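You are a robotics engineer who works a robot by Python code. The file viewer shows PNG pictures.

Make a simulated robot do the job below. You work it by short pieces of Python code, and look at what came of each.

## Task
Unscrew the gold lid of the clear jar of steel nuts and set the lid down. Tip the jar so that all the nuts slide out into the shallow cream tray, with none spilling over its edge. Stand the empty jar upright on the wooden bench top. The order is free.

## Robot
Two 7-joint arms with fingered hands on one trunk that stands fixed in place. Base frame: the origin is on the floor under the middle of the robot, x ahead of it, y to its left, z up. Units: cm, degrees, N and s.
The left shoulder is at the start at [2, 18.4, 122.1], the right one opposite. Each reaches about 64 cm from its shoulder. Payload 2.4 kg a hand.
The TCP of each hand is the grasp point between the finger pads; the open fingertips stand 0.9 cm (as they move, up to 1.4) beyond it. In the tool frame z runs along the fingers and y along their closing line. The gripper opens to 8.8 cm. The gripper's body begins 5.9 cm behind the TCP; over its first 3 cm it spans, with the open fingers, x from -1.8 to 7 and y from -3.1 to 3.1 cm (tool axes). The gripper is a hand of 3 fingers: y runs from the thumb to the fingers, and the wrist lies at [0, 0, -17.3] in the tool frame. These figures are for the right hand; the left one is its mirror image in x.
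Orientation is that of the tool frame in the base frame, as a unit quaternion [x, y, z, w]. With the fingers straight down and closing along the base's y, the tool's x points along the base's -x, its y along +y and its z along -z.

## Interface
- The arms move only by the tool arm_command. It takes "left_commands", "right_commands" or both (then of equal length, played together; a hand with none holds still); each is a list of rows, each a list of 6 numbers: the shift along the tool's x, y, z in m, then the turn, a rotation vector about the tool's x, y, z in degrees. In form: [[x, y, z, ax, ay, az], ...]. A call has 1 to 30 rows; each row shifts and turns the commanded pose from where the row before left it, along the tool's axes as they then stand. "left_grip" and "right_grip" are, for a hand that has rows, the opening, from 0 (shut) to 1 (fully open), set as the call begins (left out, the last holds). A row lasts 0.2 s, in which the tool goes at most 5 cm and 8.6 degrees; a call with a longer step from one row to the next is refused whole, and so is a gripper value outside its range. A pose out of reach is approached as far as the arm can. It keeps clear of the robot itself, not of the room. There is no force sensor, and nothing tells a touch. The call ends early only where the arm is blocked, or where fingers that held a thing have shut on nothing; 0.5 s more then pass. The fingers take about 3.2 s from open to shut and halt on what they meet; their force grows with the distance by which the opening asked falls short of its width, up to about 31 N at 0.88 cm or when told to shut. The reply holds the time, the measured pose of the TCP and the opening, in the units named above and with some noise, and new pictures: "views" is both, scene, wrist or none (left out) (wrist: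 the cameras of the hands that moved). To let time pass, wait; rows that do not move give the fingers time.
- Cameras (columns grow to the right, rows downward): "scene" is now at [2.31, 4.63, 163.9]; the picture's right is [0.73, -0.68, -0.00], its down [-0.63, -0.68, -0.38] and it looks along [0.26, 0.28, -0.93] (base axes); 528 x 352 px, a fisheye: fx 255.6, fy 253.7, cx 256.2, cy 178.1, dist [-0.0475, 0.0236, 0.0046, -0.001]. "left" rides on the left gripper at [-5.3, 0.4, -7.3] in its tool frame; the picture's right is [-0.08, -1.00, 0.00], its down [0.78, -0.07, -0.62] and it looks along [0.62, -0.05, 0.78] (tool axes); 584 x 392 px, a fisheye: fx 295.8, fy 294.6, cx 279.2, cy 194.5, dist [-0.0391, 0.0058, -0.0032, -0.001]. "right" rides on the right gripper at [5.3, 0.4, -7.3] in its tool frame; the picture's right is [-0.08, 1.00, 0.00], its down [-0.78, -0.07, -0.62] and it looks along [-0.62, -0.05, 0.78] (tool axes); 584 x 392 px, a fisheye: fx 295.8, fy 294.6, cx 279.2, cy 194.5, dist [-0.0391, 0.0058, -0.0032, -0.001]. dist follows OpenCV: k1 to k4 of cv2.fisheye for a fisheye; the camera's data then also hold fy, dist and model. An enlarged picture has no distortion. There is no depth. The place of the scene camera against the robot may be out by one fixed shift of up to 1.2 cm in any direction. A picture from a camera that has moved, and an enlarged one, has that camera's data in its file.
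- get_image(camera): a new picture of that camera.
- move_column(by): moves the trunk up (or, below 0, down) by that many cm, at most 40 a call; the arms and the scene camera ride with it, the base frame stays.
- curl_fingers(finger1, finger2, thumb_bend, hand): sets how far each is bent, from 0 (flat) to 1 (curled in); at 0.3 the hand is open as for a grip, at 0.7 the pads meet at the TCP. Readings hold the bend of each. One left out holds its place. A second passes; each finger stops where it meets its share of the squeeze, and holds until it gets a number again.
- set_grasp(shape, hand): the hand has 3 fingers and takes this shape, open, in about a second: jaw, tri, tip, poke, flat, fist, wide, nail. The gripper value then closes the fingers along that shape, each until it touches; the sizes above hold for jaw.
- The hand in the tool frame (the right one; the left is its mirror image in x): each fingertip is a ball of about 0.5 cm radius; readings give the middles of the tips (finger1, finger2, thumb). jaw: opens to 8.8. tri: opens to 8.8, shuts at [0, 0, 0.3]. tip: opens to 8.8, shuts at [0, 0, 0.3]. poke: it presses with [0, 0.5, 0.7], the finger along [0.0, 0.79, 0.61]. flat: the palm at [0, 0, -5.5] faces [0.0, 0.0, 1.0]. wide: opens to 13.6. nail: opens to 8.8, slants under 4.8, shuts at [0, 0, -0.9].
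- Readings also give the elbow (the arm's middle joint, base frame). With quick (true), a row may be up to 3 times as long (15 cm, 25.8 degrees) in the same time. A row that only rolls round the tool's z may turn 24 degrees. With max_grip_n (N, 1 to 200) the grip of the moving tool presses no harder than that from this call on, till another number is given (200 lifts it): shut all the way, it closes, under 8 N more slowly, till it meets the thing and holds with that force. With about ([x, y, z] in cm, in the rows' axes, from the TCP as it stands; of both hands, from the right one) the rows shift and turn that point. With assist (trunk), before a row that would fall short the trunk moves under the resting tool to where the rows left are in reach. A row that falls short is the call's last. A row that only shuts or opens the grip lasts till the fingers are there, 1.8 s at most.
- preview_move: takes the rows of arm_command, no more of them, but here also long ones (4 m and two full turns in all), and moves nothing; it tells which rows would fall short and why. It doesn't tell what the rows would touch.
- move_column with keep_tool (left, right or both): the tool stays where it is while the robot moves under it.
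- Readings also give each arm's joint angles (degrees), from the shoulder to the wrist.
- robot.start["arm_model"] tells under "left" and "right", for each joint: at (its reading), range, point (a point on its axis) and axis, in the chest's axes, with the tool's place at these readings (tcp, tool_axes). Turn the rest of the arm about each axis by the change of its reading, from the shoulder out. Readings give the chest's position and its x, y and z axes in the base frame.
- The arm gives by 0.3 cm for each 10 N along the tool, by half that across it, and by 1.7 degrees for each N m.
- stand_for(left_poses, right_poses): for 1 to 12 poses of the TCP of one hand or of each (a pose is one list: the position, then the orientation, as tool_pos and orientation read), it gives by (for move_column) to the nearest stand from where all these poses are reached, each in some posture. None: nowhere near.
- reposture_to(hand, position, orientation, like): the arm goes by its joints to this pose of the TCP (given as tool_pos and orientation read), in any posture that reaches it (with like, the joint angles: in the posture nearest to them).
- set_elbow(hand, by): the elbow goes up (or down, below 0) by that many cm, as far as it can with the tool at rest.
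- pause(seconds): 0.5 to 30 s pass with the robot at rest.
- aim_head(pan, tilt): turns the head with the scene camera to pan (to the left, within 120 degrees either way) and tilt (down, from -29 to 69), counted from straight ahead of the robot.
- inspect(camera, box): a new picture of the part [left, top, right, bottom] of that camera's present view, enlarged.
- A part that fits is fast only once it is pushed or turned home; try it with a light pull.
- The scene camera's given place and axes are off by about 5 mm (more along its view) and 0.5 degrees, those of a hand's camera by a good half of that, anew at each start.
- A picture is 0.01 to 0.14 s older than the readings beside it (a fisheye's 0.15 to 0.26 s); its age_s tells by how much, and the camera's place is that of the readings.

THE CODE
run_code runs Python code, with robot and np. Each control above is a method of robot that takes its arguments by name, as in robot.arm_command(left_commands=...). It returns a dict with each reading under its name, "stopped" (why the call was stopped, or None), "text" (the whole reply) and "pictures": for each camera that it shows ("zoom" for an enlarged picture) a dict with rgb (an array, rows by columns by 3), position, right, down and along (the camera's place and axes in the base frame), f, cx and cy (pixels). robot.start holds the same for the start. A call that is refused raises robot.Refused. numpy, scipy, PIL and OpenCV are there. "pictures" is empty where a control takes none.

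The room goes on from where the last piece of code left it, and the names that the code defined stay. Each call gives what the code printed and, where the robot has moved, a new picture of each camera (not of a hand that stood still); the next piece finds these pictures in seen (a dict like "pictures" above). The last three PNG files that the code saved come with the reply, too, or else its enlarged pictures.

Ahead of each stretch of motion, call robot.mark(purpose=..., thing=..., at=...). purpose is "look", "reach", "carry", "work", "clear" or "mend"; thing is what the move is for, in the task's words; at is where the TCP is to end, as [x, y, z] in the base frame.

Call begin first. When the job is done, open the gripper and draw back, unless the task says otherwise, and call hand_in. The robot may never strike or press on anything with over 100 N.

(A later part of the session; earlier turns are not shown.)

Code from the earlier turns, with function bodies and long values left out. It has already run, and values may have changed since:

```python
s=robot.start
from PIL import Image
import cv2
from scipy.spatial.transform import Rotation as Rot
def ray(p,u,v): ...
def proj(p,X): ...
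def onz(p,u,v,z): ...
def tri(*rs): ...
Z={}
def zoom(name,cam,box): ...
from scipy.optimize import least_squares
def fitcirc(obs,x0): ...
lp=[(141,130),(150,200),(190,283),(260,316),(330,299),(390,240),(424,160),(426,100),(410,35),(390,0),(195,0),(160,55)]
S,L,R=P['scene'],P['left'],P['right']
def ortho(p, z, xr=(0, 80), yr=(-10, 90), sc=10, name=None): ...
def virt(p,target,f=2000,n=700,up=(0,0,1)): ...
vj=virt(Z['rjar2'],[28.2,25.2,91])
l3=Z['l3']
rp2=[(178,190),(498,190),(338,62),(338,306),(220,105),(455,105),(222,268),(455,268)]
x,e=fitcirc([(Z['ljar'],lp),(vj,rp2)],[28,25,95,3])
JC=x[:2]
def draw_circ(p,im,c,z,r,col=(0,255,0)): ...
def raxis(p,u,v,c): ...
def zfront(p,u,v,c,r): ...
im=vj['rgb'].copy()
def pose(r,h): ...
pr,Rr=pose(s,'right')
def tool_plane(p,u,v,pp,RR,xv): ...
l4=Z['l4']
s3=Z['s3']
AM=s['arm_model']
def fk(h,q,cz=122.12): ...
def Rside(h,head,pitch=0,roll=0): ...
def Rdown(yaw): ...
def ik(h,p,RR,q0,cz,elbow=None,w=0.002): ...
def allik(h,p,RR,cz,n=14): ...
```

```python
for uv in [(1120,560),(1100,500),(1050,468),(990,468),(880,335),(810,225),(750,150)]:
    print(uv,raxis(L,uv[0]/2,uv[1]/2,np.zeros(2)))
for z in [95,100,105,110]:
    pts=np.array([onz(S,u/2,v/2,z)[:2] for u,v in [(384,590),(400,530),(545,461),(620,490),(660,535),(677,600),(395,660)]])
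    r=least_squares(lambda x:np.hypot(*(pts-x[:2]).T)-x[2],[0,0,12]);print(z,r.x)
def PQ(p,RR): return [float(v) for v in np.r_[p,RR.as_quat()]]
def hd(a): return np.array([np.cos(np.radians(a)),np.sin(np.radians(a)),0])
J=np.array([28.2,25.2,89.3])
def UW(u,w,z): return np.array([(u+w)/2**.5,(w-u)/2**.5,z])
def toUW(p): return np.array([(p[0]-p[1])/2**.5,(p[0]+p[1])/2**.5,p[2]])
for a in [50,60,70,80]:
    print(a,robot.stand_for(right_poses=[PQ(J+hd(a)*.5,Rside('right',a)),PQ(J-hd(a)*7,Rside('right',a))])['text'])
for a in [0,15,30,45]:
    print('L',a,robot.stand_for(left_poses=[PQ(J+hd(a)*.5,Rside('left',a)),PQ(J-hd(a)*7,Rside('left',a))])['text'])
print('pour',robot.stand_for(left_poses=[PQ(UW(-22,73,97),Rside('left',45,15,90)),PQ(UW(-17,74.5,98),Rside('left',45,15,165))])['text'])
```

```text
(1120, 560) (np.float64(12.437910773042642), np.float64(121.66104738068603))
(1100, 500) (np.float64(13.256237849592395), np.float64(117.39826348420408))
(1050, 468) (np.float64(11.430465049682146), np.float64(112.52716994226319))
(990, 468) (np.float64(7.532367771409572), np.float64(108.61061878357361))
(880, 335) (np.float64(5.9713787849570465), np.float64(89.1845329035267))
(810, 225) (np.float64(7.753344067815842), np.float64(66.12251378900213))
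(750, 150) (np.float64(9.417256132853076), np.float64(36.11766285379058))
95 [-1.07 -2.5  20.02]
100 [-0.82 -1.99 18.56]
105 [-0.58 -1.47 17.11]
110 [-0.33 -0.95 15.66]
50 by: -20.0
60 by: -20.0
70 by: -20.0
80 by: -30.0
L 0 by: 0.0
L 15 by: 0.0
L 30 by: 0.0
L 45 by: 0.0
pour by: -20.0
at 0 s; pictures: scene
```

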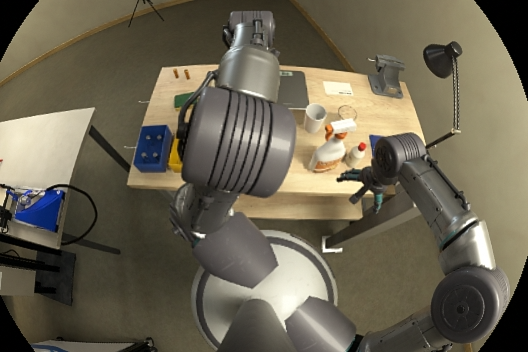

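```python
from scipy.spatial.transform import Slerp
CMD={'left':(np.array([23.82,29.02,124.36]),Rdown(0)),'right':(np.array([27.5,1.58,117.98]),Rdown(0))}
def torows(start,poses):
    p,RR=start;rows=[]
    for p2,R2 in poses:
        rows.append([float(v) for v in np.r_[RR.inv().apply(np.array(p2)-p)/100,(RR.inv()*R2).as_rotvec(degrees=True)]]);p,RR=np.array(p2,float),R2
    return rows
def seg(a,b,n=None,ds=3.5,da=8,ease=False):
    ang=np.degrees((a[1].inv()*b[1]).magnitude());d=np.linalg.norm(np.array(b[0])-a[0])
    if n is None: n=int(max(1,np.ceil(d/ds),np.ceil(ang/da)))
    rv=(a[1].inv()*b[1]).as_rotvec();ts=np.arange(1,n+1)/n
    if ease: ts=ts*ts*(3-2*ts)
    return [(a[0]+(np.array(b[0])-a[0])*t,a[1]*Rot.from_rotvec(rv*t)) for t in ts]
for dz in [12,15,18,20]:
  for a in [55,62]:
    up=np.array([0,0,dz])
    pre=(J-hd(a)*8+up,Rside('right',a));g=(J+hd(a)*.5+up,Rside('right',a))
    ps=seg(CMD['right'],pre)+seg(pre,g)
    r=robot.preview_move(right_commands=torows(CMD['right'],ps));print(dz,a,len(ps),r['text'])
print(r.keys())
```

```text
12 55 21 every row is in reach
right fingertips at the last pose, as now bent (base frame): [[32.8, 23.1, 102.1], [32.8, 23.1, 100.5], [24.6, 28.7, 101.3]]
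12 62 21 every row is in reach
right fingertips at the last pose, as now bent (base frame): [[33.0, 23.6, 102.1], [33.0, 23.6, 100.5], [24.2, 28.2, 101.2]]
15 55 21 every row is in reach
right fingertips at the last pose, as now bent (base frame): [[32.8, 23.1, 105.1], [32.8, 23.1, 103.5], [24.6, 28.7, 104.3]]
15 62 21 every row is in reach
right fingertips at the last pose, as now bent (base frame): [[33.0, 23.7, 105.1], [33.0, 23.7, 103.5], [24.2, 28.2, 104.3]]
18 55 21 every row is in reach
right fingertips at the last pose, as now bent (base frame): [[32.7, 23.1, 108.1], [32.7, 23.1, 106.5], [24.6, 28.7, 107.3]]
18 62 21 every row is in reach
right fingertips at the last pose, as now bent (base frame): [[32.9, 23.6, 108.1], [33.0, 23.6, 106.5], [24.2, 28.2, 107.3]]
20 55 21 every row is in reach
right fingertips at the last pose, as now bent (base frame): [[32.7, 23.1, 110.1], [32.7, 23.1, 108.5], [24.6, 28.7, 109.3]]
20 62 21 every row is in reach
right fingertips at the last pose, as now bent (base frame): [[33.0, 23.6, 110.1], [33.0, 23.6, 108.5], [24.2, 28.2, 109.3]]
dict_keys(['stopped', 'text', 'every row is in reach', 'right fingertips at the last pose, as now bent (base frame)', 'pictures'])
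at 0 s; pictures: scene
```

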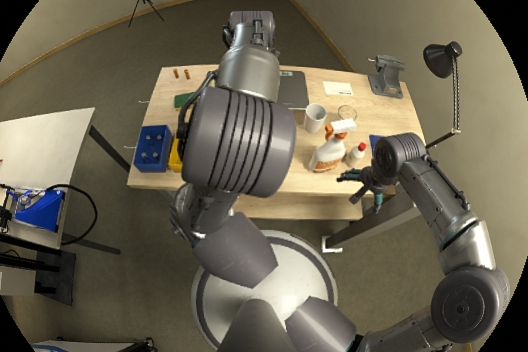

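```python
qL=np.array(s['left_joint angles'])
for el in [(12,40,112),(12,38,120),(13,33,126)]:
    q,e,E=ik('left',np.array([28.2,25.2,96]),Rdown(-270),[140,59,30,121,-75,-68,-130],110.1,elbow=np.array(el),w=0.0002);print(q,e,E)
    q,e,E=ik('left',np.array([28.2,25.2,103]),Rdown(-270),q,110.1,elbow=np.array(el),w=0.0002);print(q,e,E)
    for t in np.linspace(0,1,7):
        p,Rm,pts=fk('left',qL+(q-qL)*t);print('    ',p,Rm[:,2],pts[5],pts[3])
for a in [10,20,30,40]:
    q,e,E=ik('left',J+hd(a)*.5,Rside('left',a),[-4,35,134,121,-70,98,0],110.1,elbow=np.array([-5,35,95]),w=0.0002);print(a,q,e,E)
    q,e,E=ik('left',J+hd(a)*.5,Rside('left',a),[-4,35,0,121,0,0,0],110.1,elbow=np.array([-5,35,95]),w=0.0002);print(a,q,e,E)
```

```text
[ 102.97   71.38   83.01  120.91  -83.73  -92.44 -130.58] 0.00011197554828360826 [ 11.89  40.27 112.09]
[  98.84   67.74  104.77  115.72  -76.45 -109.   -129.3 ] 0.0006858096219923176 [ 13.14  39.61 112.54]
     [ 23.81  29.01 124.38] [ 0. -0. -1.] [ 23.82  29.02 141.69] [  8.11  13.61 144.91]
     [ 21.65  23.95 116.43] [-0.52 -0.08 -0.85] [ 30.61  25.32 131.18] [ 13.32  18.45 143.37]
     [ 19.21  20.46 112.92] [-0.76  0.05 -0.65] [ 32.32  19.59 124.18] [ 17.24  23.13 140.14]
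     [ 18.91  18.4  111.46] [-0.75  0.19 -0.64] [ 31.86  15.15 122.48] [ 19.37  27.69 135.95]
     [ 21.04  17.57 111.17] [-0.59  0.17 -0.79] [ 31.29  14.54 124.78] [ 19.43  32.11 131.49]
     [ 24.83  19.25 112.29] [-0.33  0.05 -0.94] [ 30.57  18.41 128.6 ] [ 17.3   36.21 127.44]
     [ 28.2   25.2  115.02] [ 0. -0. -1.] [ 28.2   25.2  132.33] [ 13.14  39.61 124.56]
[ 145.96   58.58   29.41  120.91  -71.47  -69.98 -135.55] 0.0003164178564218175 [ 11.45  38.17 120.09]
[ 146.56   62.24   46.5   115.71  -65.27  -88.41 -136.48] 0.000881045775379809 [ 10.54  38.71 119.83]
     [ 23.81  29.01 124.38] [ 0. -0. -1.] [ 23.82  29.02 141.69] [  8.11  13.61 144.91]
     [ 22.22  27.28 119.35] [-0.31 -0.09 -0.95] [ 27.6   28.79 135.73] [ 10.11  18.47 144.79]
     [ 21.06  25.88 116.28] [-0.5  -0.07 -0.86] [ 29.73  27.01 131.22] [ 11.67  23.24 143.64]
     [ 21.07  24.92 114.39] [-0.55  0.01 -0.84] [ 30.59  24.78 128.84] [ 12.62  27.77 141.6 ]
     [ 22.49  24.26 113.36] [-0.47  0.06 -0.88] [ 30.55  23.23 128.65] [ 12.81  31.95 138.84]
     [ 25.07  24.09 113.46] [-0.27  0.05 -0.96] [ 29.78  23.25 130.09] [ 12.14  35.65 135.53]
     [ 28.2   25.2  115.02] [-0.  0. -1.] [ 28.2   25.2  132.33] [ 10.54  38.71 131.85]
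[ 156.05   38.8     8.06  120.92  -54.44  -50.07 -147.18] 0.0005468966910420436 [ 12.    33.13 126.32]
[ 165.2    43.32   15.75  115.72  -49.45  -68.63 -149.29] 0.002287364343298557 [  8.98  34.32 126.78]
     [ 23.81  29.01 124.38] [ 0. -0. -1.] [ 23.82  29.02 141.69] [  8.11  13.61 144.91]
     [ 22.84  28.85 121.01] [-0.18 -0.04 -0.98] [ 25.9   29.57 138.03] [  8.75  17.36 145.21]
     [ 22.38  28.49 118.44] [-0.29 -0.04 -0.96] [ 27.39  29.16 134.99] [  9.22  21.08 144.94]
     [ 22.66  27.97 116.49] [-0.33 -0.01 -0.94] [ 28.35  28.13 132.84] [  9.49  24.7  144.12]
     [ 23.79  27.25 115.14] [-0.29  0.02 -0.96] [ 28.79  26.88 131.71] [  9.55  28.16 142.8 ]
     [ 25.7   26.28 114.56] [-0.18  0.03 -0.98] [ 28.74  25.78 131.6 ] [  9.38  31.39 141.02]
     [ 28.2   25.2  115.02] [-0.  0. -1.] [ 28.2   25.2  132.33] [  8.98  34.32 138.8 ]
10 [-23.95  60.28 147.   132.77 -69.58  65.61  16.57] 0.0042633399686863565 [-1.32 38.5  97.27]
10 [  83.03  -23.    -23.77  132.27 -141.38 -115.    -43.98] 1.7744504079470294 [ 23.96  10.05 105.03]
20 [-21.4   49.7  147.   132.69 -68.44  71.36   6.12] 0.0010022933260917884 [-2.01 35.75 93.91]
20 [  85.03  -22.34  -15.69  132.66 -132.42 -115.    -46.51] 0.008913815190963199 [ 24.08   9.99 105.68]
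30 [-16.75  41.11 144.73 130.93 -69.42  79.43  -1.17] 0.0031761383153997157 [-1.44 33.02 91.3 ]
30 [  90.71  -14.78   -3.63  130.89 -129.2  -115.    -57.24] 0.008384167524203867 [ 25.19  12.48 107.81]
40 [ -9.07  36.25 139.25 127.62 -70.18  91.34  -5.14] 0.0048825917649483455 [ 0.75 31.2  89.76]
40 [  93.49   -8.8     5.66  127.58 -123.8  -115.    -65.51] 0.008818674510318463 [ 25.7   14.51 108.97]
at 0 s; pictures: none, as the robot has not moved
```

```python
def show(r,hs=('left','right')):
    print('t',r.get('time_s'),'stopped',r['stopped'],'chest',r.get('chest position'))
    for h in hs:
        if h+'_tool_pos' not in r: continue
        p,RR=pose(r,h)
        print(h,p,'err',p-CMD[h][0],(CMD[h][1].inv()*RR).as_rotvec(degrees=True),'w',r[h+'_gripper_width'],'bend',r[h+'_bend'],'q',r[h+'_joint angles'],'el',r[h+'_elbow'],'tips',r[h+'_fingertips'])
robot.mark(purpose='reach',thing='gold lid',at=[28.2,25.2,103])
r=robot.reposture_to(hand='left',position=[28.2,25.2,115],orientation=[float(v) for v in Rdown(-300).as_quat()],like=[146.5,62.2,46.5,115.7,-65.3,-88.4,-166])
CMD['left']=(np.array([28.2,25.2,115]),Rdown(-300));show(r);print(r['text'][:200])
if r['stopped'] is None and np.linalg.norm(pose(r,'left')[0]-CMD['left'][0])<1:
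    r=robot.move_column(by=-12)
    for h in CMD: CMD[h]=(CMD[h][0]-[0,0,12],CMD[h][1])
    show(r)
```

```text
t 3.6 stopped None chest [-0.0, 0.06, 122.15]
left [ 28.28  25.15 115.01] err [ 0.08 -0.05  0.01] [-0.1  -0.06  0.1 ] w 8.79 bend [0.3, 0.3, 0.3] q [145.5, 62.6, 47.8, 115.8, -65.8, -89.0, -166.1] el [10.49, 38.8, 131.49] tips [[-0.86, 4.92, 0.28], [0.79, 4.91, 0.28], [0.01, -5.03, 0.28]]
right [ 27.54   1.61 117.94] err [ 0.04  0.03 -0.04] [ 0.11 -0.11  0.  ] w 8.76 bend [0.3, 0.3, 0.3] q [148.3, -0.1, 53.3, 95.1, -27.2, -67.0, -29.9] el [15.86, -16.43, 141.52] tips [[0.79, 4.87, 0.44], [-0.82, 4.83, 0.43], [0.01, -4.99, 0.32]]
time_s: 3.6
left_tool_pos: [28.28, 25.15, 115.01]
left_orientation: [-0.499, 0.866, 0.001, 0.0]
left_gripper_width: 8.79
left_shape: jaw
left_bend: [0.3, 0.3, 0.3]
left_fingertips: [[-0.86, 4.92, 0.28
t 5.6 stopped None chest [0.04, -0.0, 110.21]
left [ 28.27  25.19 103.08] err [ 0.07 -0.01  0.08] [-0.16  0.04 -0.1 ] w 8.79 bend [0.3, 0.3, 0.3] q [145.1, 62.7, 48.5, 115.6, -65.8, -89.4, -165.9] el [10.83, 38.76, 119.54] tips [[-0.86, 4.92, 0.28], [0.79, 4.91, 0.28], [0.01, -5.03, 0.28]]
right [ 27.32   1.62 106.11] err [-0.18  0.04  0.13] [ 0.11 -0.11  0.  ] w 8.76 bend [0.3, 0.3, 0.3] q [148.4, 0.1, 53.5, 95.2, -27.3, -67.2, -29.8] el [15.98, -16.42, 129.66] tips [[0.79, 4.87, 0.44], [-0.82, 4.83, 0.43], [0.01, -4.99, 0.32]]
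at 6 s; pictures: scene, right, left
```

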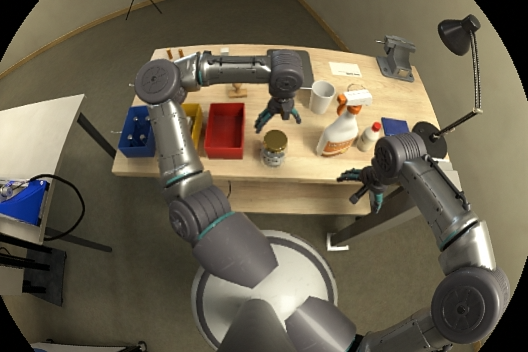

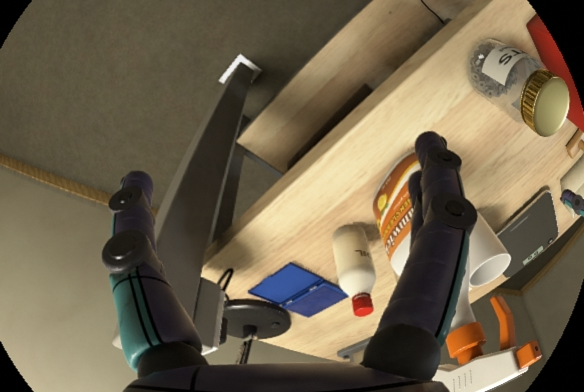

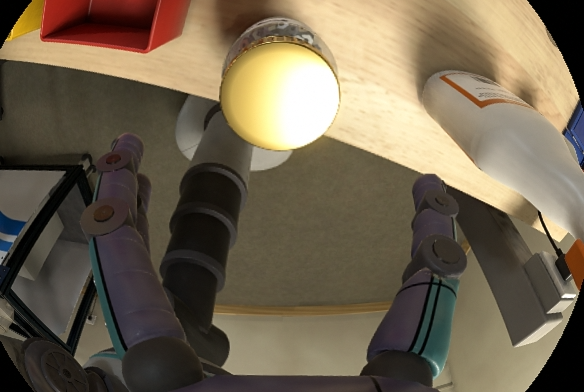

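```python
seen1=seen
zoom('l5','left',[200,5,360,165])
p=zoom('r5','right',[460,25,580,145]);v5=virt(p,[28.2,25.2,91],f=1500);Image.fromarray(v5['rgb']).save('r5.png')
zoom('s5','scene',[235,95,315,175])
```

```text
l5 (584, 584, 3) 841.2 288.9 668.2
r5 (584, 584, 3) 300.2 -59.9 643.5
s5 (528, 528, 3) 1570.3 139.6 547.4
at 6 s; pictures: l5.png, r5.png, s5.png
```

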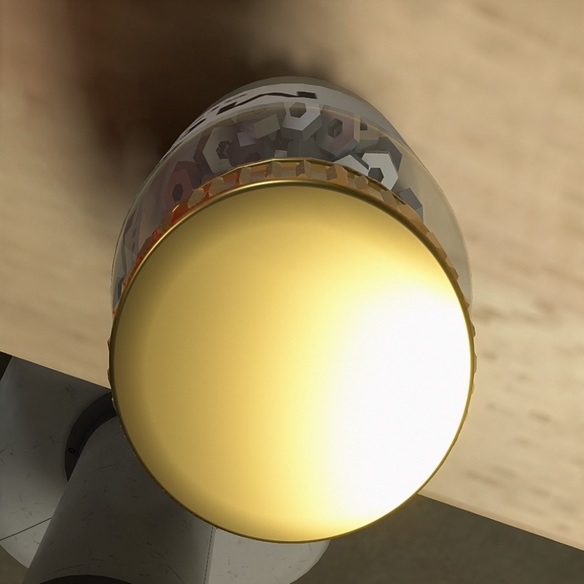

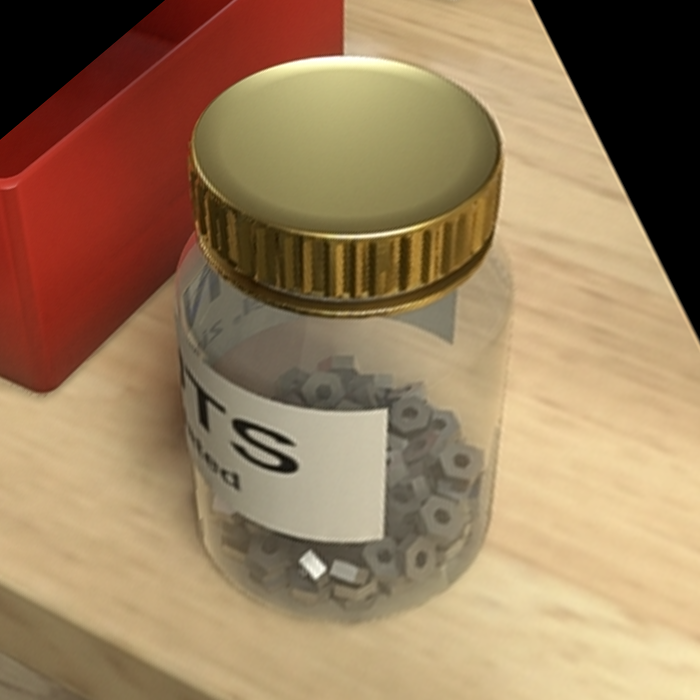

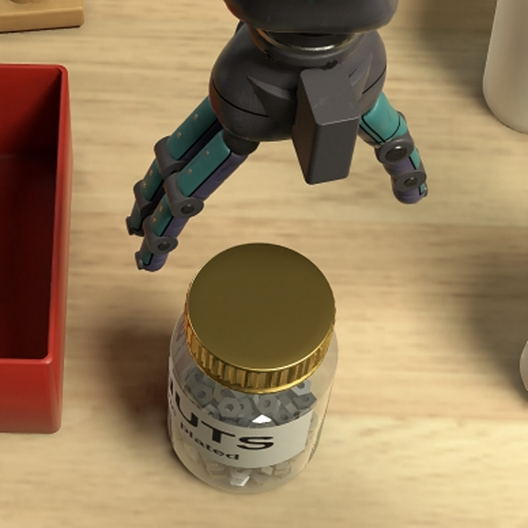

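```python
lp5=[(111,365),(473,365),(292,182),(292,542),(164,235),(420,236),(164,491),(420,491)]
rp5=[(193,152),(499,152),(346,57),(346,236)]
sp5=[(188,305),(335,305),(261,243),(261,370)]
print('left only',fitcirc([(Z['ljar'],lp),(Z['l5'],lp5)],[28,25,96,3]))
print('right only',fitcirc([(vj,rp2),(v5,rp5)],[28,25,96,3]))
print('l+r',fitcirc([(Z['l5'],lp5),(v5,rp5)],[28,25,96,3]))
for n,p,pts in [('l0',Z['ljar'],lp),('l5',Z['l5'],lp5),('r0',vj,rp2),('r5',v5,rp5),('s5',Z['s5'],sp5)]:
    for z in [96.3,96.6]:
        A=np.array([onz(p,u,v,z)[:2] for u,v in pts]);print(n,z,least_squares(lambda x:np.hypot(*(A-x[:2]).T)-x[2],[28,25,3]).x)
# check cameras against fingertips
for h in ['left','right']:
    pp,RR=pose(r,h);tips=pp+RR.apply(r[h+'_fingertips']);print(h,proj(seen1[h],tips).ravel(), 'cam in tool',RR.inv().apply(seen1[h]['position']-pp))
pp,RR=pose(r,'left');tips=pp+RR.apply(r['left_fingertips']);print(proj(Z['s5'],tips),proj(seen1['right'],tips))
```

```text
left only (array([28.43, 25.22, 96.01,  3.02]), np.float64(0.23961788321515431))
right only (array([28.02, 25.21, 96.59,  2.94]), np.float64(0.10062666511862339))
l+r (array([28.36, 25.48, 96.34,  3.02]), np.float64(0.1947411149764786))
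l0 96.3 [28.45 25.17  2.93]
l0 96.6 [28.45 25.21  2.9 ]
l5 96.3 [28.43 25.44  3.04]
l5 96.6 [28.48 25.54  2.98]
r0 96.3 [28.03 25.45  2.97]
r0 96.6 [27.97 25.21  2.94]
r5 96.3 [28.22 25.58  2.99]
r5 96.6 [28.11 25.17  2.94]
s5 96.3 [28.55 25.7   2.99]
s5 96.6 [28.41 25.58  2.98]
left [130.35 147.95 139.34 188.18 419.65 189.49] cam in tool [-5.38  0.48 -7.39]
right [426.39 137.91 417.41 178.56 134.76 181.07] cam in tool [ 5.01  0.47 -7.32]
[[143.07 232.63]
 [153.46 270.18]
 [409.66 201.72]] [[619.84 108.33]
 [616.91  96.64]
 [564.55 195.25]]
at 6 s; pictures: none, as the robot has not moved
```

```python
def go(left=None,right=None,lg=None,rg=None,check=True,**kw):
    global r
    a={}
    n=max(len(left or []),len(right or []))
    if left: left=left+[left[-1]]*(n-len(left));a['left_commands']=torows(CMD['left'],left)
    if right: right=right+[right[-1]]*(n-len(right));a['right_commands']=torows(CMD['right'],right)
    if check:
        t=robot.preview_move(**a)['text']
        if 'every row is in reach' not in t: print(t);raise RuntimeError('preview')
    if lg is not None:a['left_grip']=lg
    if rg is not None:a['right_grip']=rg
    r=robot.arm_command(**a,**kw)
    if left:CMD['left']=(np.array(left[-1][0],float),left[-1][1])
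    if right:CMD['right']=(np.array(right[-1][0],float),right[-1][1])
    show(r,[h for h,v in (('left',left),('right',right)) if v])
    if r['stopped']: print(r['text']);raise RuntimeError('stopped')
    return r
CMD['right']=(np.array([27.42,1.6,106.08]),Rdown(0));CMD['left']=(np.array([28.25,25.18,103.06]),Rdown(-300))
J=np.array([28.3,25.4,88.8]);HR=58
robot.mark(purpose='reach',thing='jar of steel nuts',at=[float(v) for v in J+hd(HR)*.4])
pre=(J-hd(HR)*7,Rside('right',HR))
go(right=seg(CMD['right'],pre))
```

```text
t 9.7 stopped None chest [0.05, -0.0, 110.21]
right [24.6  19.29 88.59] err [ 0.01 -0.17 -0.21] [-0.05  0.11  0.03] w 8.76 bend [0.3, 0.3, 0.3] q [40.8, 3.3, 81.1, 97.2, -53.5, 41.4, 4.2] el [17.39, -16.89, 91.59] tips [[0.79, 4.87, 0.44], [-0.82, 4.83, 0.43], [0.01, -4.99, 0.32]]
at 10 s; pictures: scene, right
```

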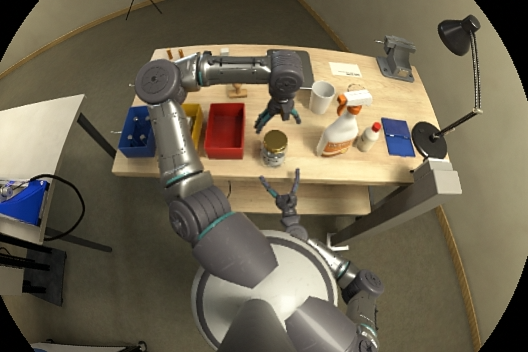

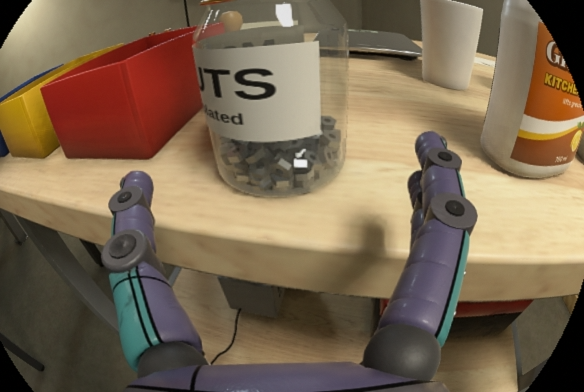

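```python
p=zoom('r6','right',[130,0,420,110]);v6=virt(p,[28.3,25.4,91],f=800);Image.fromarray(v6['rgb']).save('r6.png')
im=v6['rgb'].copy()
for z,rr in [(96.35,3.0),(94.6,3.05),(92.8,3.55),(85.5,3.5)]: draw_circ(v6,im,J,z,rr)
Image.fromarray(im).save('r6b.png')
```

```text
r6 (584, 584, 3) 434.8 302.7 554.3
at 10 s; pictures: r6.png, r6b.png
```

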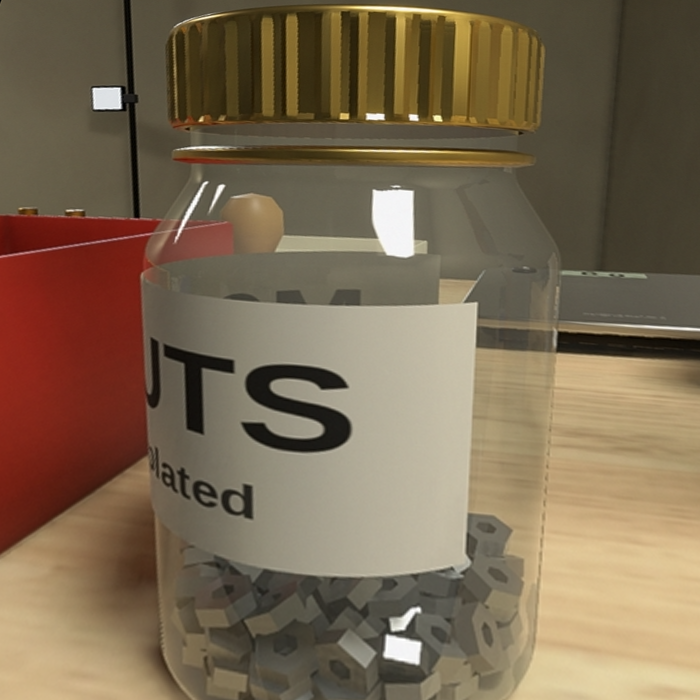

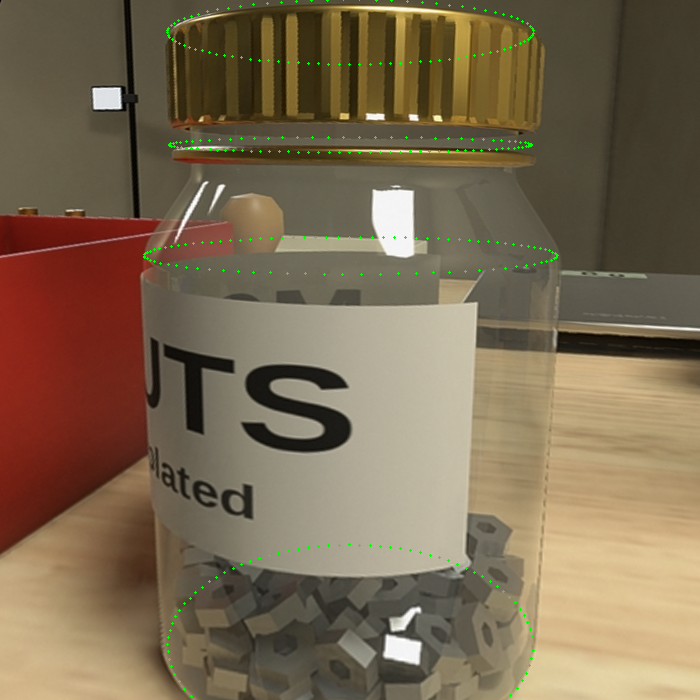

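```python
J=np.array([28.35,25.37,88.8])
robot.mark(purpose='reach',thing='jar of steel nuts',at=[float(v) for v in J+hd(HR)*.3])
gR=(J+hd(HR)*.35+[0,0.05,0.15],Rside('right',HR));gL=(np.array([28.35,25.38,96.35]),Rdown(-300))
go(right=seg(CMD['right'],gR,n=6,ease=True),left=seg(CMD['left'],gL,n=6,ease=True))
go(right=[gR],rg=0,check=False)
```

```text
t 11.4 stopped None chest [0.04, 0.01, 110.21]
left [28.23 25.48 96.26] err [-0.12  0.1  -0.09] [-0.26 -0.02 -0.1 ] w 8.79 bend [0.3, 0.3, 0.3] q [137.1, 64.7, 42.3, 120.4, -75.7, -78.1, -163.6] el [11.59, 39.23, 117.46] tips [[-0.86, 4.92, 0.28], [0.79, 4.91, 0.28], [0.01, -5.03, 0.28]]
right [28.89 25.57 88.7 ] err [ 0.35 -0.15 -0.25] [ 0.09  0.03 -0.11] w 8.76 bend [0.3, 0.3, 0.3] q [43.9, -12.4, 84.6, 72.0, -56.9, 32.5, 14.3] el [17.68, -10.72, 93.41] tips [[0.79, 4.87, 0.44], [-0.82, 4.83, 0.43], [0.01, -4.99, 0.32]]
t 13.5 stopped None chest [0.04, 0.02, 110.21]
right [28.87 25.6  88.7 ] err [ 0.33 -0.12 -0.25] [ 0.13  0.1  -0.15] w 5.99 bend [0.43, 0.43, 0.42] q [43.8, -12.5, 84.6, 72.0, -56.9, 32.6, 14.2] el [17.68, -10.72, 93.41] tips [[0.79, 3.52, 0.26], [-0.85, 3.58, 0.32], [0.05, -3.68, 0.29]]
at 13 s; pictures: scene, right, left
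```

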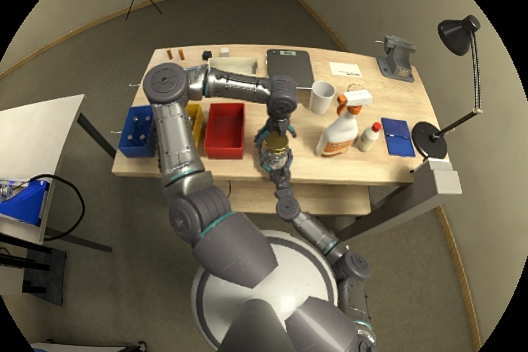

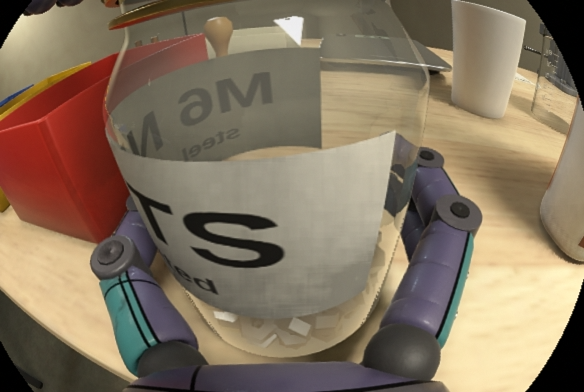

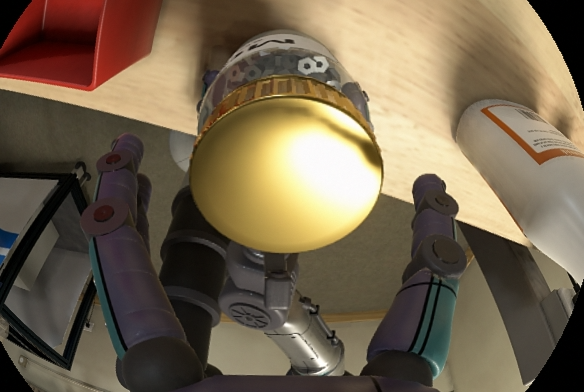

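```python
zoom('l7','left',[170,30,400,260])
zoom('s7','scene',[235,115,315,195])
p=zoom('r7','right',[90,0,460,10])
print(robot.get_image(camera='left').keys())
```

```text
l7 (584, 584, 3) 615.4 274.8 428.5
s7 (528, 528, 3) 1607.6 139.1 418.2
r7 (584, 584, 3) 309.7 302.0 562.0
dict_keys(['stopped', 'text', 'taken', 'pictures'])
at 13 s; pictures: l7.png, s7.png, r7.png
```

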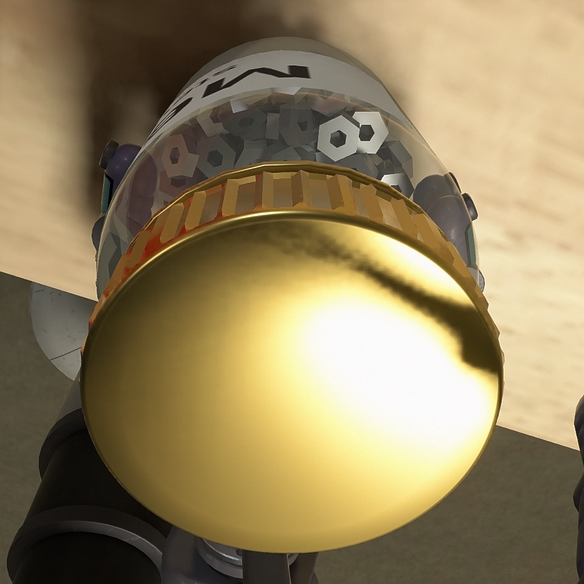

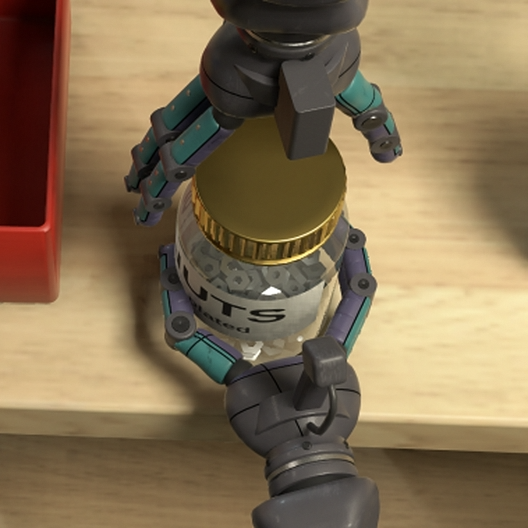

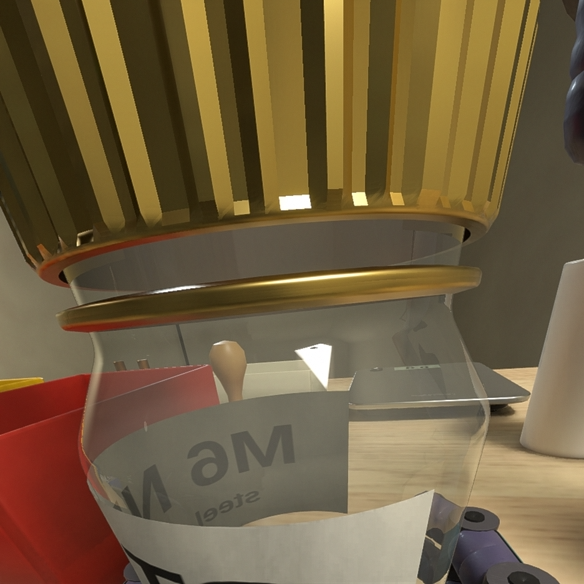

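```python
lp7=[(84,380),(500,380),(292,213),(292,551),(145,262),(440,262),(145,500),(440,500)]
sp7=[(196,177),(346,177),(271,241),(220,224),(323,224)]
for n,p,pts in [('l5',Z['l5'],lp5),('l7',Z['l7'],lp7),('s5',Z['s5'],sp5),('s7',Z['s7'],sp7)]:
    for z in [96.2,96.4]:
        A=np.array([onz(p,u,v,z)[:2] for u,v in pts]);f=least_squares(lambda x:np.hypot(*(A-x[:2]).T)-x[2],[28,25,3]);print(n,z,f.x,np.abs(f.fun).max().round(2))
```

```text
l5 96.2 [28.42 25.41  3.06] 0.03
l5 96.4 [28.45 25.47  3.02] 0.03
l7 96.2 [28.44 25.14  3.05] 0.04
l7 96.4 [28.5  25.28  2.97] 0.04
s5 96.2 [28.6  25.73  3.  ] 0.01
s5 96.4 [28.5  25.66  2.99] 0.01
s7 96.2 [28.63 25.43  2.99] 0.03
s7 96.4 [28.54 25.35  2.98] 0.03
at 13 s; pictures: none, as the robot has not moved
```

```python
robot.mark(purpose='reach',thing='gold lid',at=[28.4,25.15,96.1])
gL=(np.array([28.47,25.12,96.15]),Rdown(-300))
go(left=[gL]*7,lg=0,check=False)
zoom('s8','scene',[235,115,315,195])
p=zoom('r8','right',[0,0,584,10])
```

```text
t 15.4 stopped None chest [0.04, 0.02, 110.21]
left [28.57 25.19 96.11] err [ 0.1   0.07 -0.04] [-0.16  0.04 -0.1 ] w 5.72 bend [0.45, 0.44, 0.44] q [136.5, 63.9, 42.3, 120.4, -75.8, -77.3, -163.2] el [11.73, 39.04, 117.51] tips [[-0.7, 3.37, 0.33], [0.82, 3.43, 0.44], [-0.04, -3.46, 0.29]]
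s8 (528, 528, 3) 1607.6 139.1 418.2
r8 (584, 584, 3) 136.1 291.8 291.8
at 15 s; pictures: scene, left, s8.png, r8.png
```

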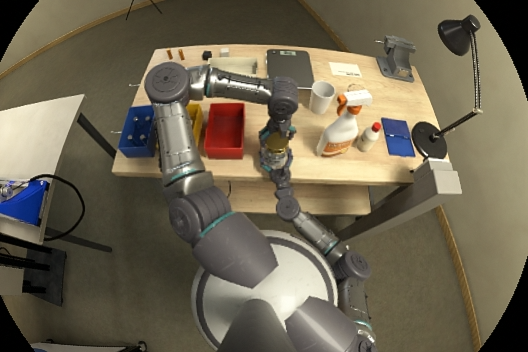

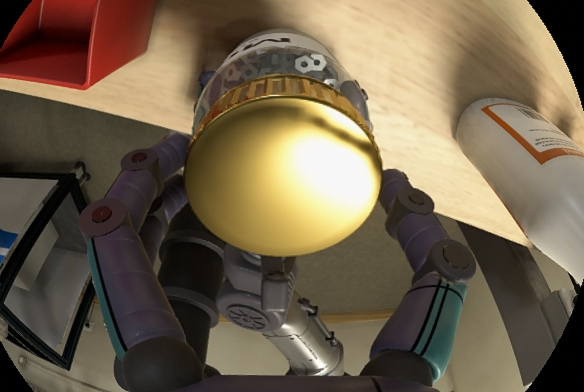

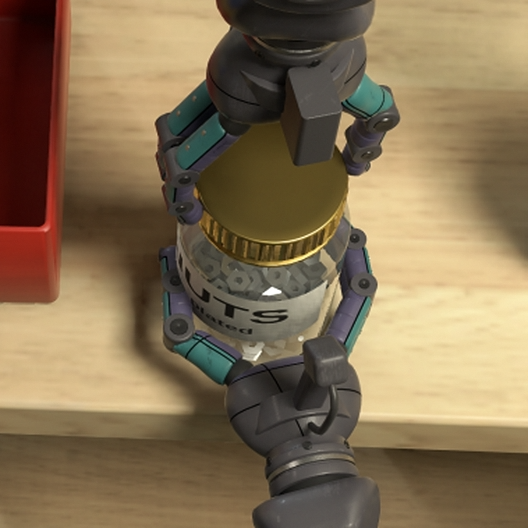

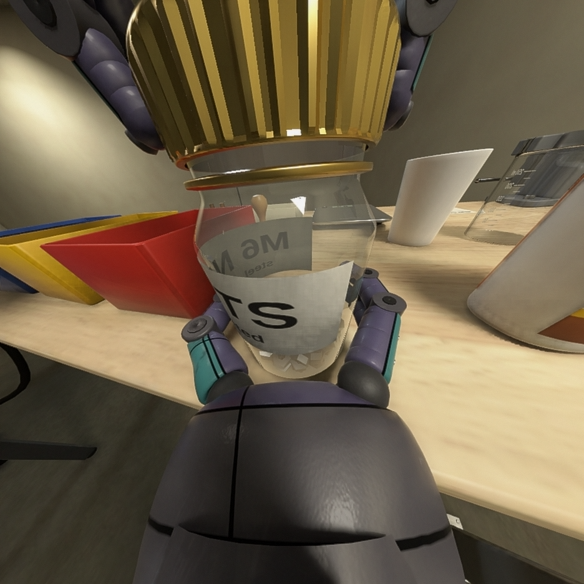

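```python
robot.mark(purpose='work',thing='gold lid',at=[28.45,25.15,96.4])
L0=gL[0].copy()
def uns(a): return (L0+[0,0,0.3*a/360],Rdown(-300+a))
go(left=[uns(a) for a in [4,10,18,26,34,42,50,58]])
zoom('s9','scene',[235,115,315,195])
p=zoom('r9','right',[90,0,460,10])
```

```text
t 17.5 stopped None chest [0.07, -0.03, 110.02]
left [28.53 25.15 96.16] err [ 0.06  0.03 -0.04] [-0.41 -0.02 -0.15] w 5.07 bend [0.47, 0.45, 0.49] q [140.1, 62.0, 37.7, 120.2, -73.7, -75.0, -106.2] el [11.6, 38.71, 118.19] tips [[-0.78, 3.08, 0.31], [0.84, 3.33, 0.34], [0.02, -3.16, 0.2]]
s9 (528, 528, 3) 1607.6 139.1 418.2
r9 (584, 584, 3) 309.7 302.0 562.0
at 17 s; pictures: scene, right, left, s9.png, r9.png
```

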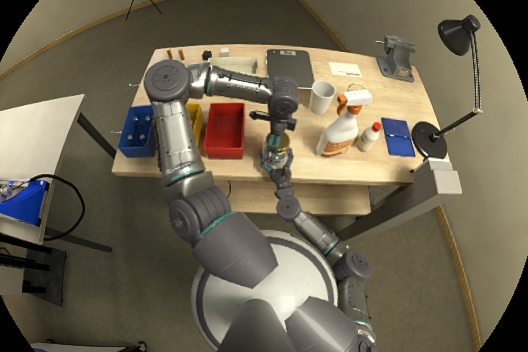

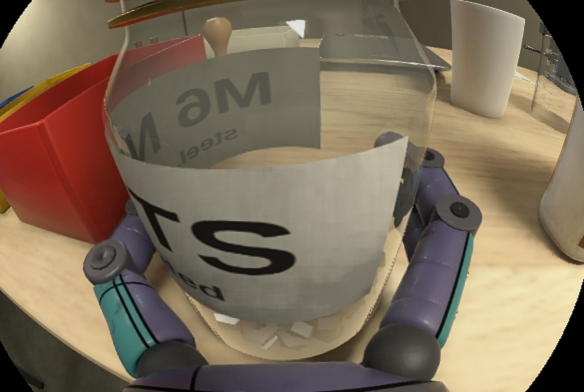

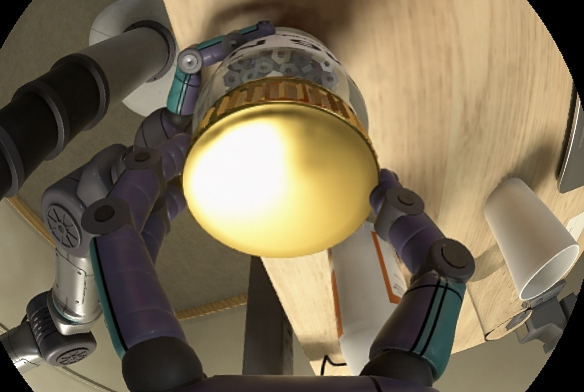

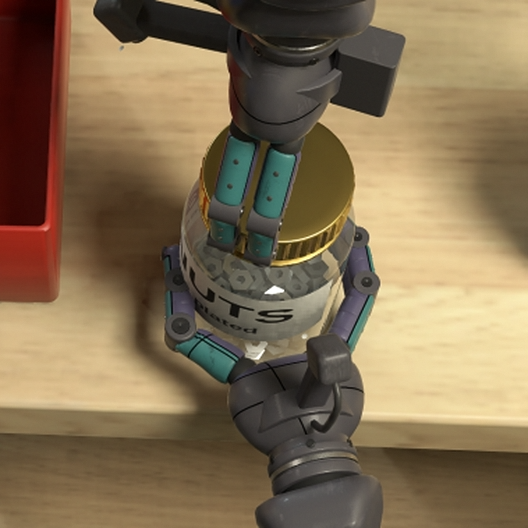

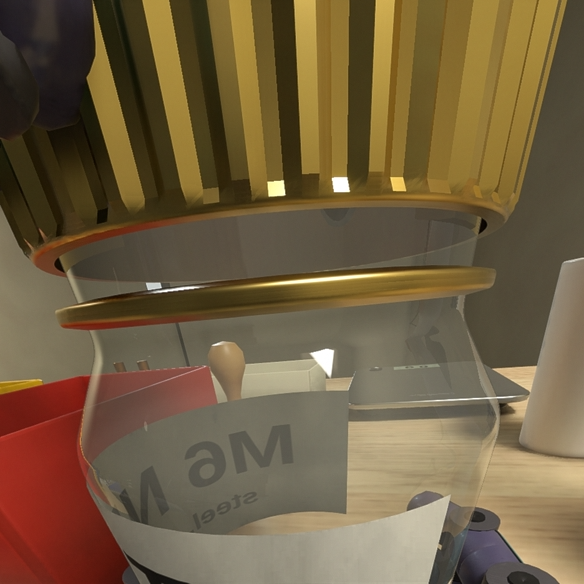

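```python
show(r)
zoom('l10','left',[110,60,460,260])
p=zoom('r10','right',[0,0,584,10])
zoom('s10','scene',[255,130,300,175])
```

```text
t 17.5 stopped None chest [0.07, -0.03, 110.02]
left [28.53 25.15 96.16] err [ 0.06  0.03 -0.04] [-0.41 -0.02 -0.15] w 5.07 bend [0.47, 0.45, 0.49] q [140.1, 62.0, 37.7, 120.2, -73.7, -75.0, -106.2] el [11.6, 38.71, 118.19] tips [[-0.78, 3.08, 0.31], [0.84, 3.33, 0.34], [0.02, -3.16, 0.2]]
right [28.84 25.6  88.78] err [ 0.3  -0.12 -0.17] [ 0.13 -0.1   0.15] w 5.71 bend [0.43, 0.44, 0.44] q [44.0, -12.3, 84.8, 72.2, -56.5, 32.4, 14.3] el [17.84, -10.67, 93.37] tips [[0.79, 3.52, 0.26], [-0.78, 3.49, 0.3], [0.01, -3.75, 0.1]]
l10 (584, 584, 3) 384.9 278.5 354.7
r10 (584, 584, 3) 136.1 291.8 291.8
s10 (528, 528, 3) 1969.7 95.2 467.3
at 17 s; pictures: l10.png, r10.png, s10.png
```

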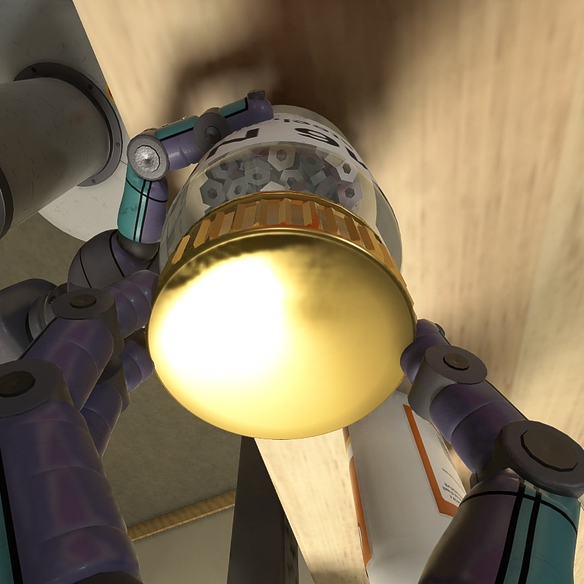

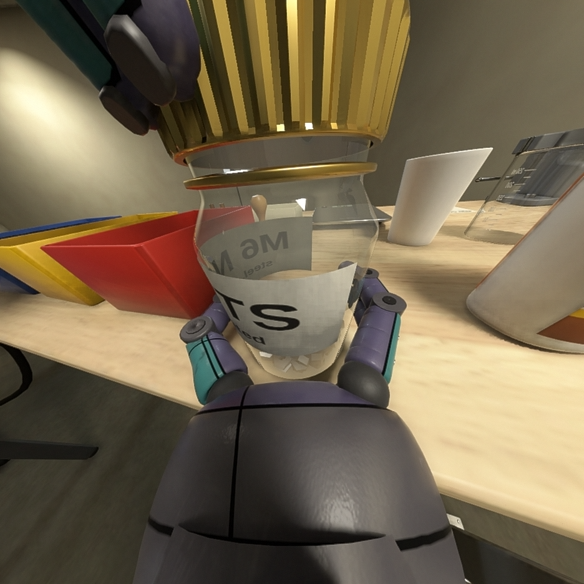

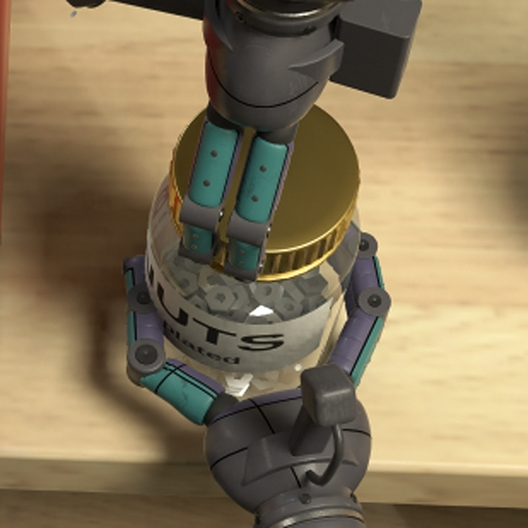

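```python
go(left=[uns(a) for a in np.linspace(58,328,19)[1:]])
show(r,['right'])
zoom('s11','scene',[235,115,315,195])
p=zoom('r11','right',[90,0,460,10])
p=zoom('r11b','right',[0,0,584,10])
```

```text
t 21.6 stopped None chest [0.08, -0.03, 110.05]
left [28.43 25.02 96.26] err [-0.04 -0.1  -0.16] [ 0.    0.   -0.02] w 5.05 bend [0.47, 0.45, 0.49] q [155.9, 38.9, 9.1, 120.2, -54.1, -51.2, 150.9] el [12.19, 33.33, 126.45] tips [[-0.78, 3.08, 0.31], [0.84, 3.33, 0.34], [-0.06, -3.18, 0.15]]
t 21.6 stopped None chest [0.08, -0.03, 110.05]
right [28.72 25.56 88.67] err [ 0.18 -0.16 -0.28] [0.06 0.   0.  ] w 5.68 bend [0.44, 0.44, 0.44] q [43.8, -12.5, 84.6, 72.0, -56.8, 32.6, 14.1] el [17.52, -10.55, 93.44] tips [[0.85, 3.43, 0.35], [-0.78, 3.49, 0.3], [0.01, -3.75, 0.1]]
s11 (528, 528, 3) 1607.6 139.1 418.2
r11 (584, 584, 3) 309.7 302.0 562.0
r11b (584, 584, 3) 136.1 291.8 291.8
at 22 s; pictures: scene, right, left, s11.png, r11.png, r11b.png
```

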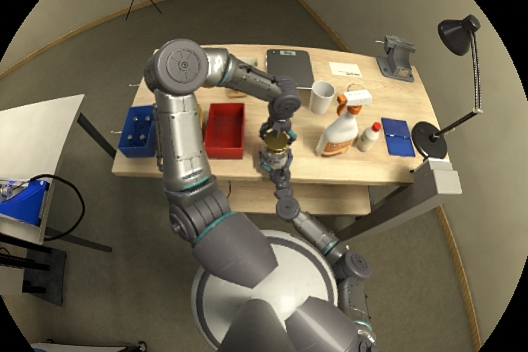

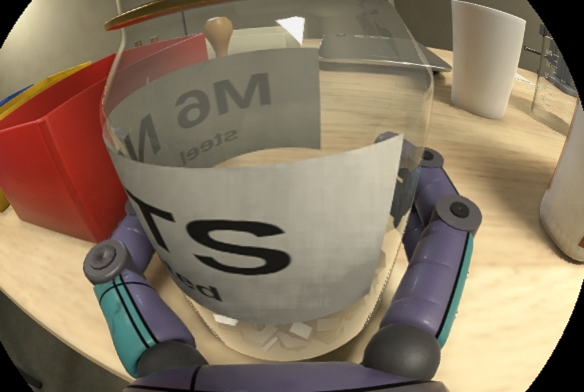

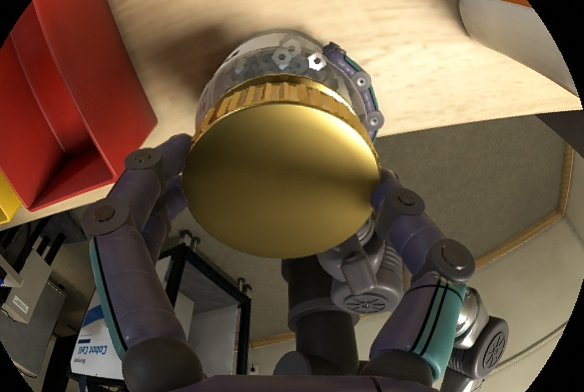

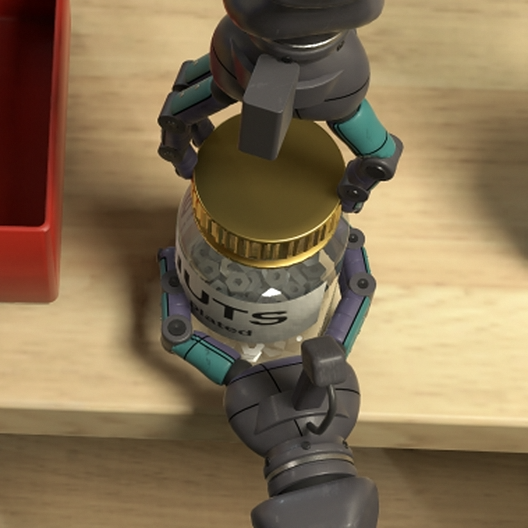

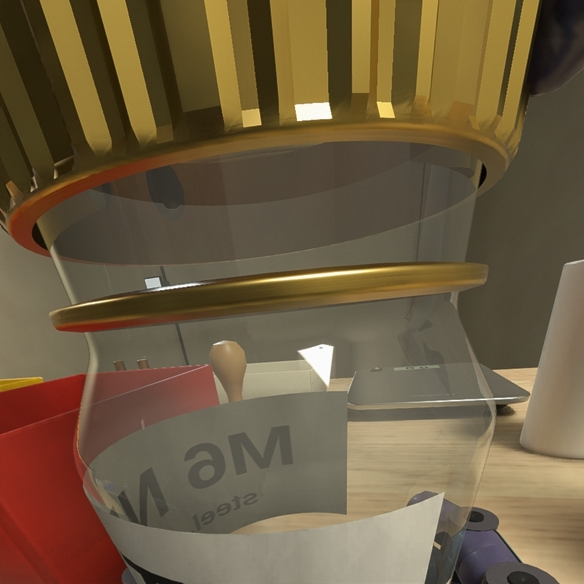

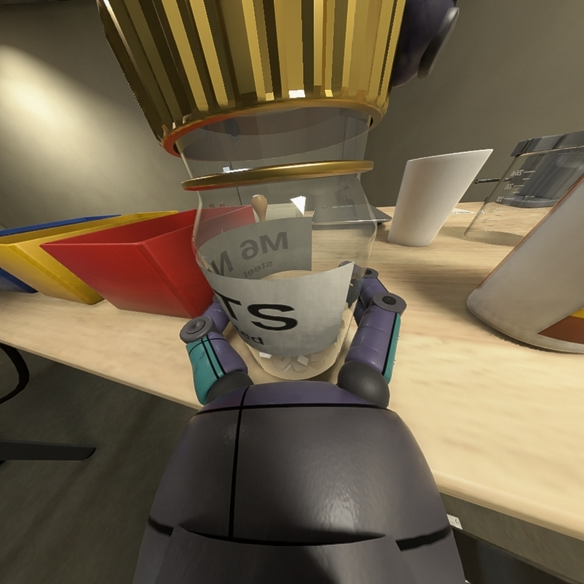

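```python
go(left=[(uns(a)[0]+[0,0,dz],uns(a)[1]) for a,dz in [(336,0.05),(344,0.2),(346,0.45)]])
show(r,['right'])
p=zoom('r12','right',[90,0,460,10])
```

```text
t 22.5 stopped None chest [0.07, -0.05, 110.02]
left [28.34 25.24 96.76] err [-0.13  0.12 -0.13] [-0.04  0.11  0.1 ] w 5.05 bend [0.47, 0.45, 0.49] q [157.7, 33.2, 4.7, 119.9, -46.7, -47.4, 162.8] el [11.84, 31.17, 127.94] tips [[-0.78, 3.08, 0.31], [0.84, 3.33, 0.34], [0.06, -3.15, 0.2]]
t 22.5 stopped None chest [0.07, -0.05, 110.02]
right [28.72 25.54 88.66] err [ 0.18 -0.18 -0.29] [0.2 0.  0. ] w 5.68 bend [0.44, 0.44, 0.44] q [43.9, -12.5, 84.6, 72.1, -56.7, 32.6, 14.1] el [17.52, -10.55, 93.44] tips [[0.85, 3.43, 0.35], [-0.78, 3.49, 0.3], [0.01, -3.75, 0.1]]
r12 (584, 584, 3) 309.7 302.0 562.0
at 23 s; pictures: scene, right, left, r12.png
```

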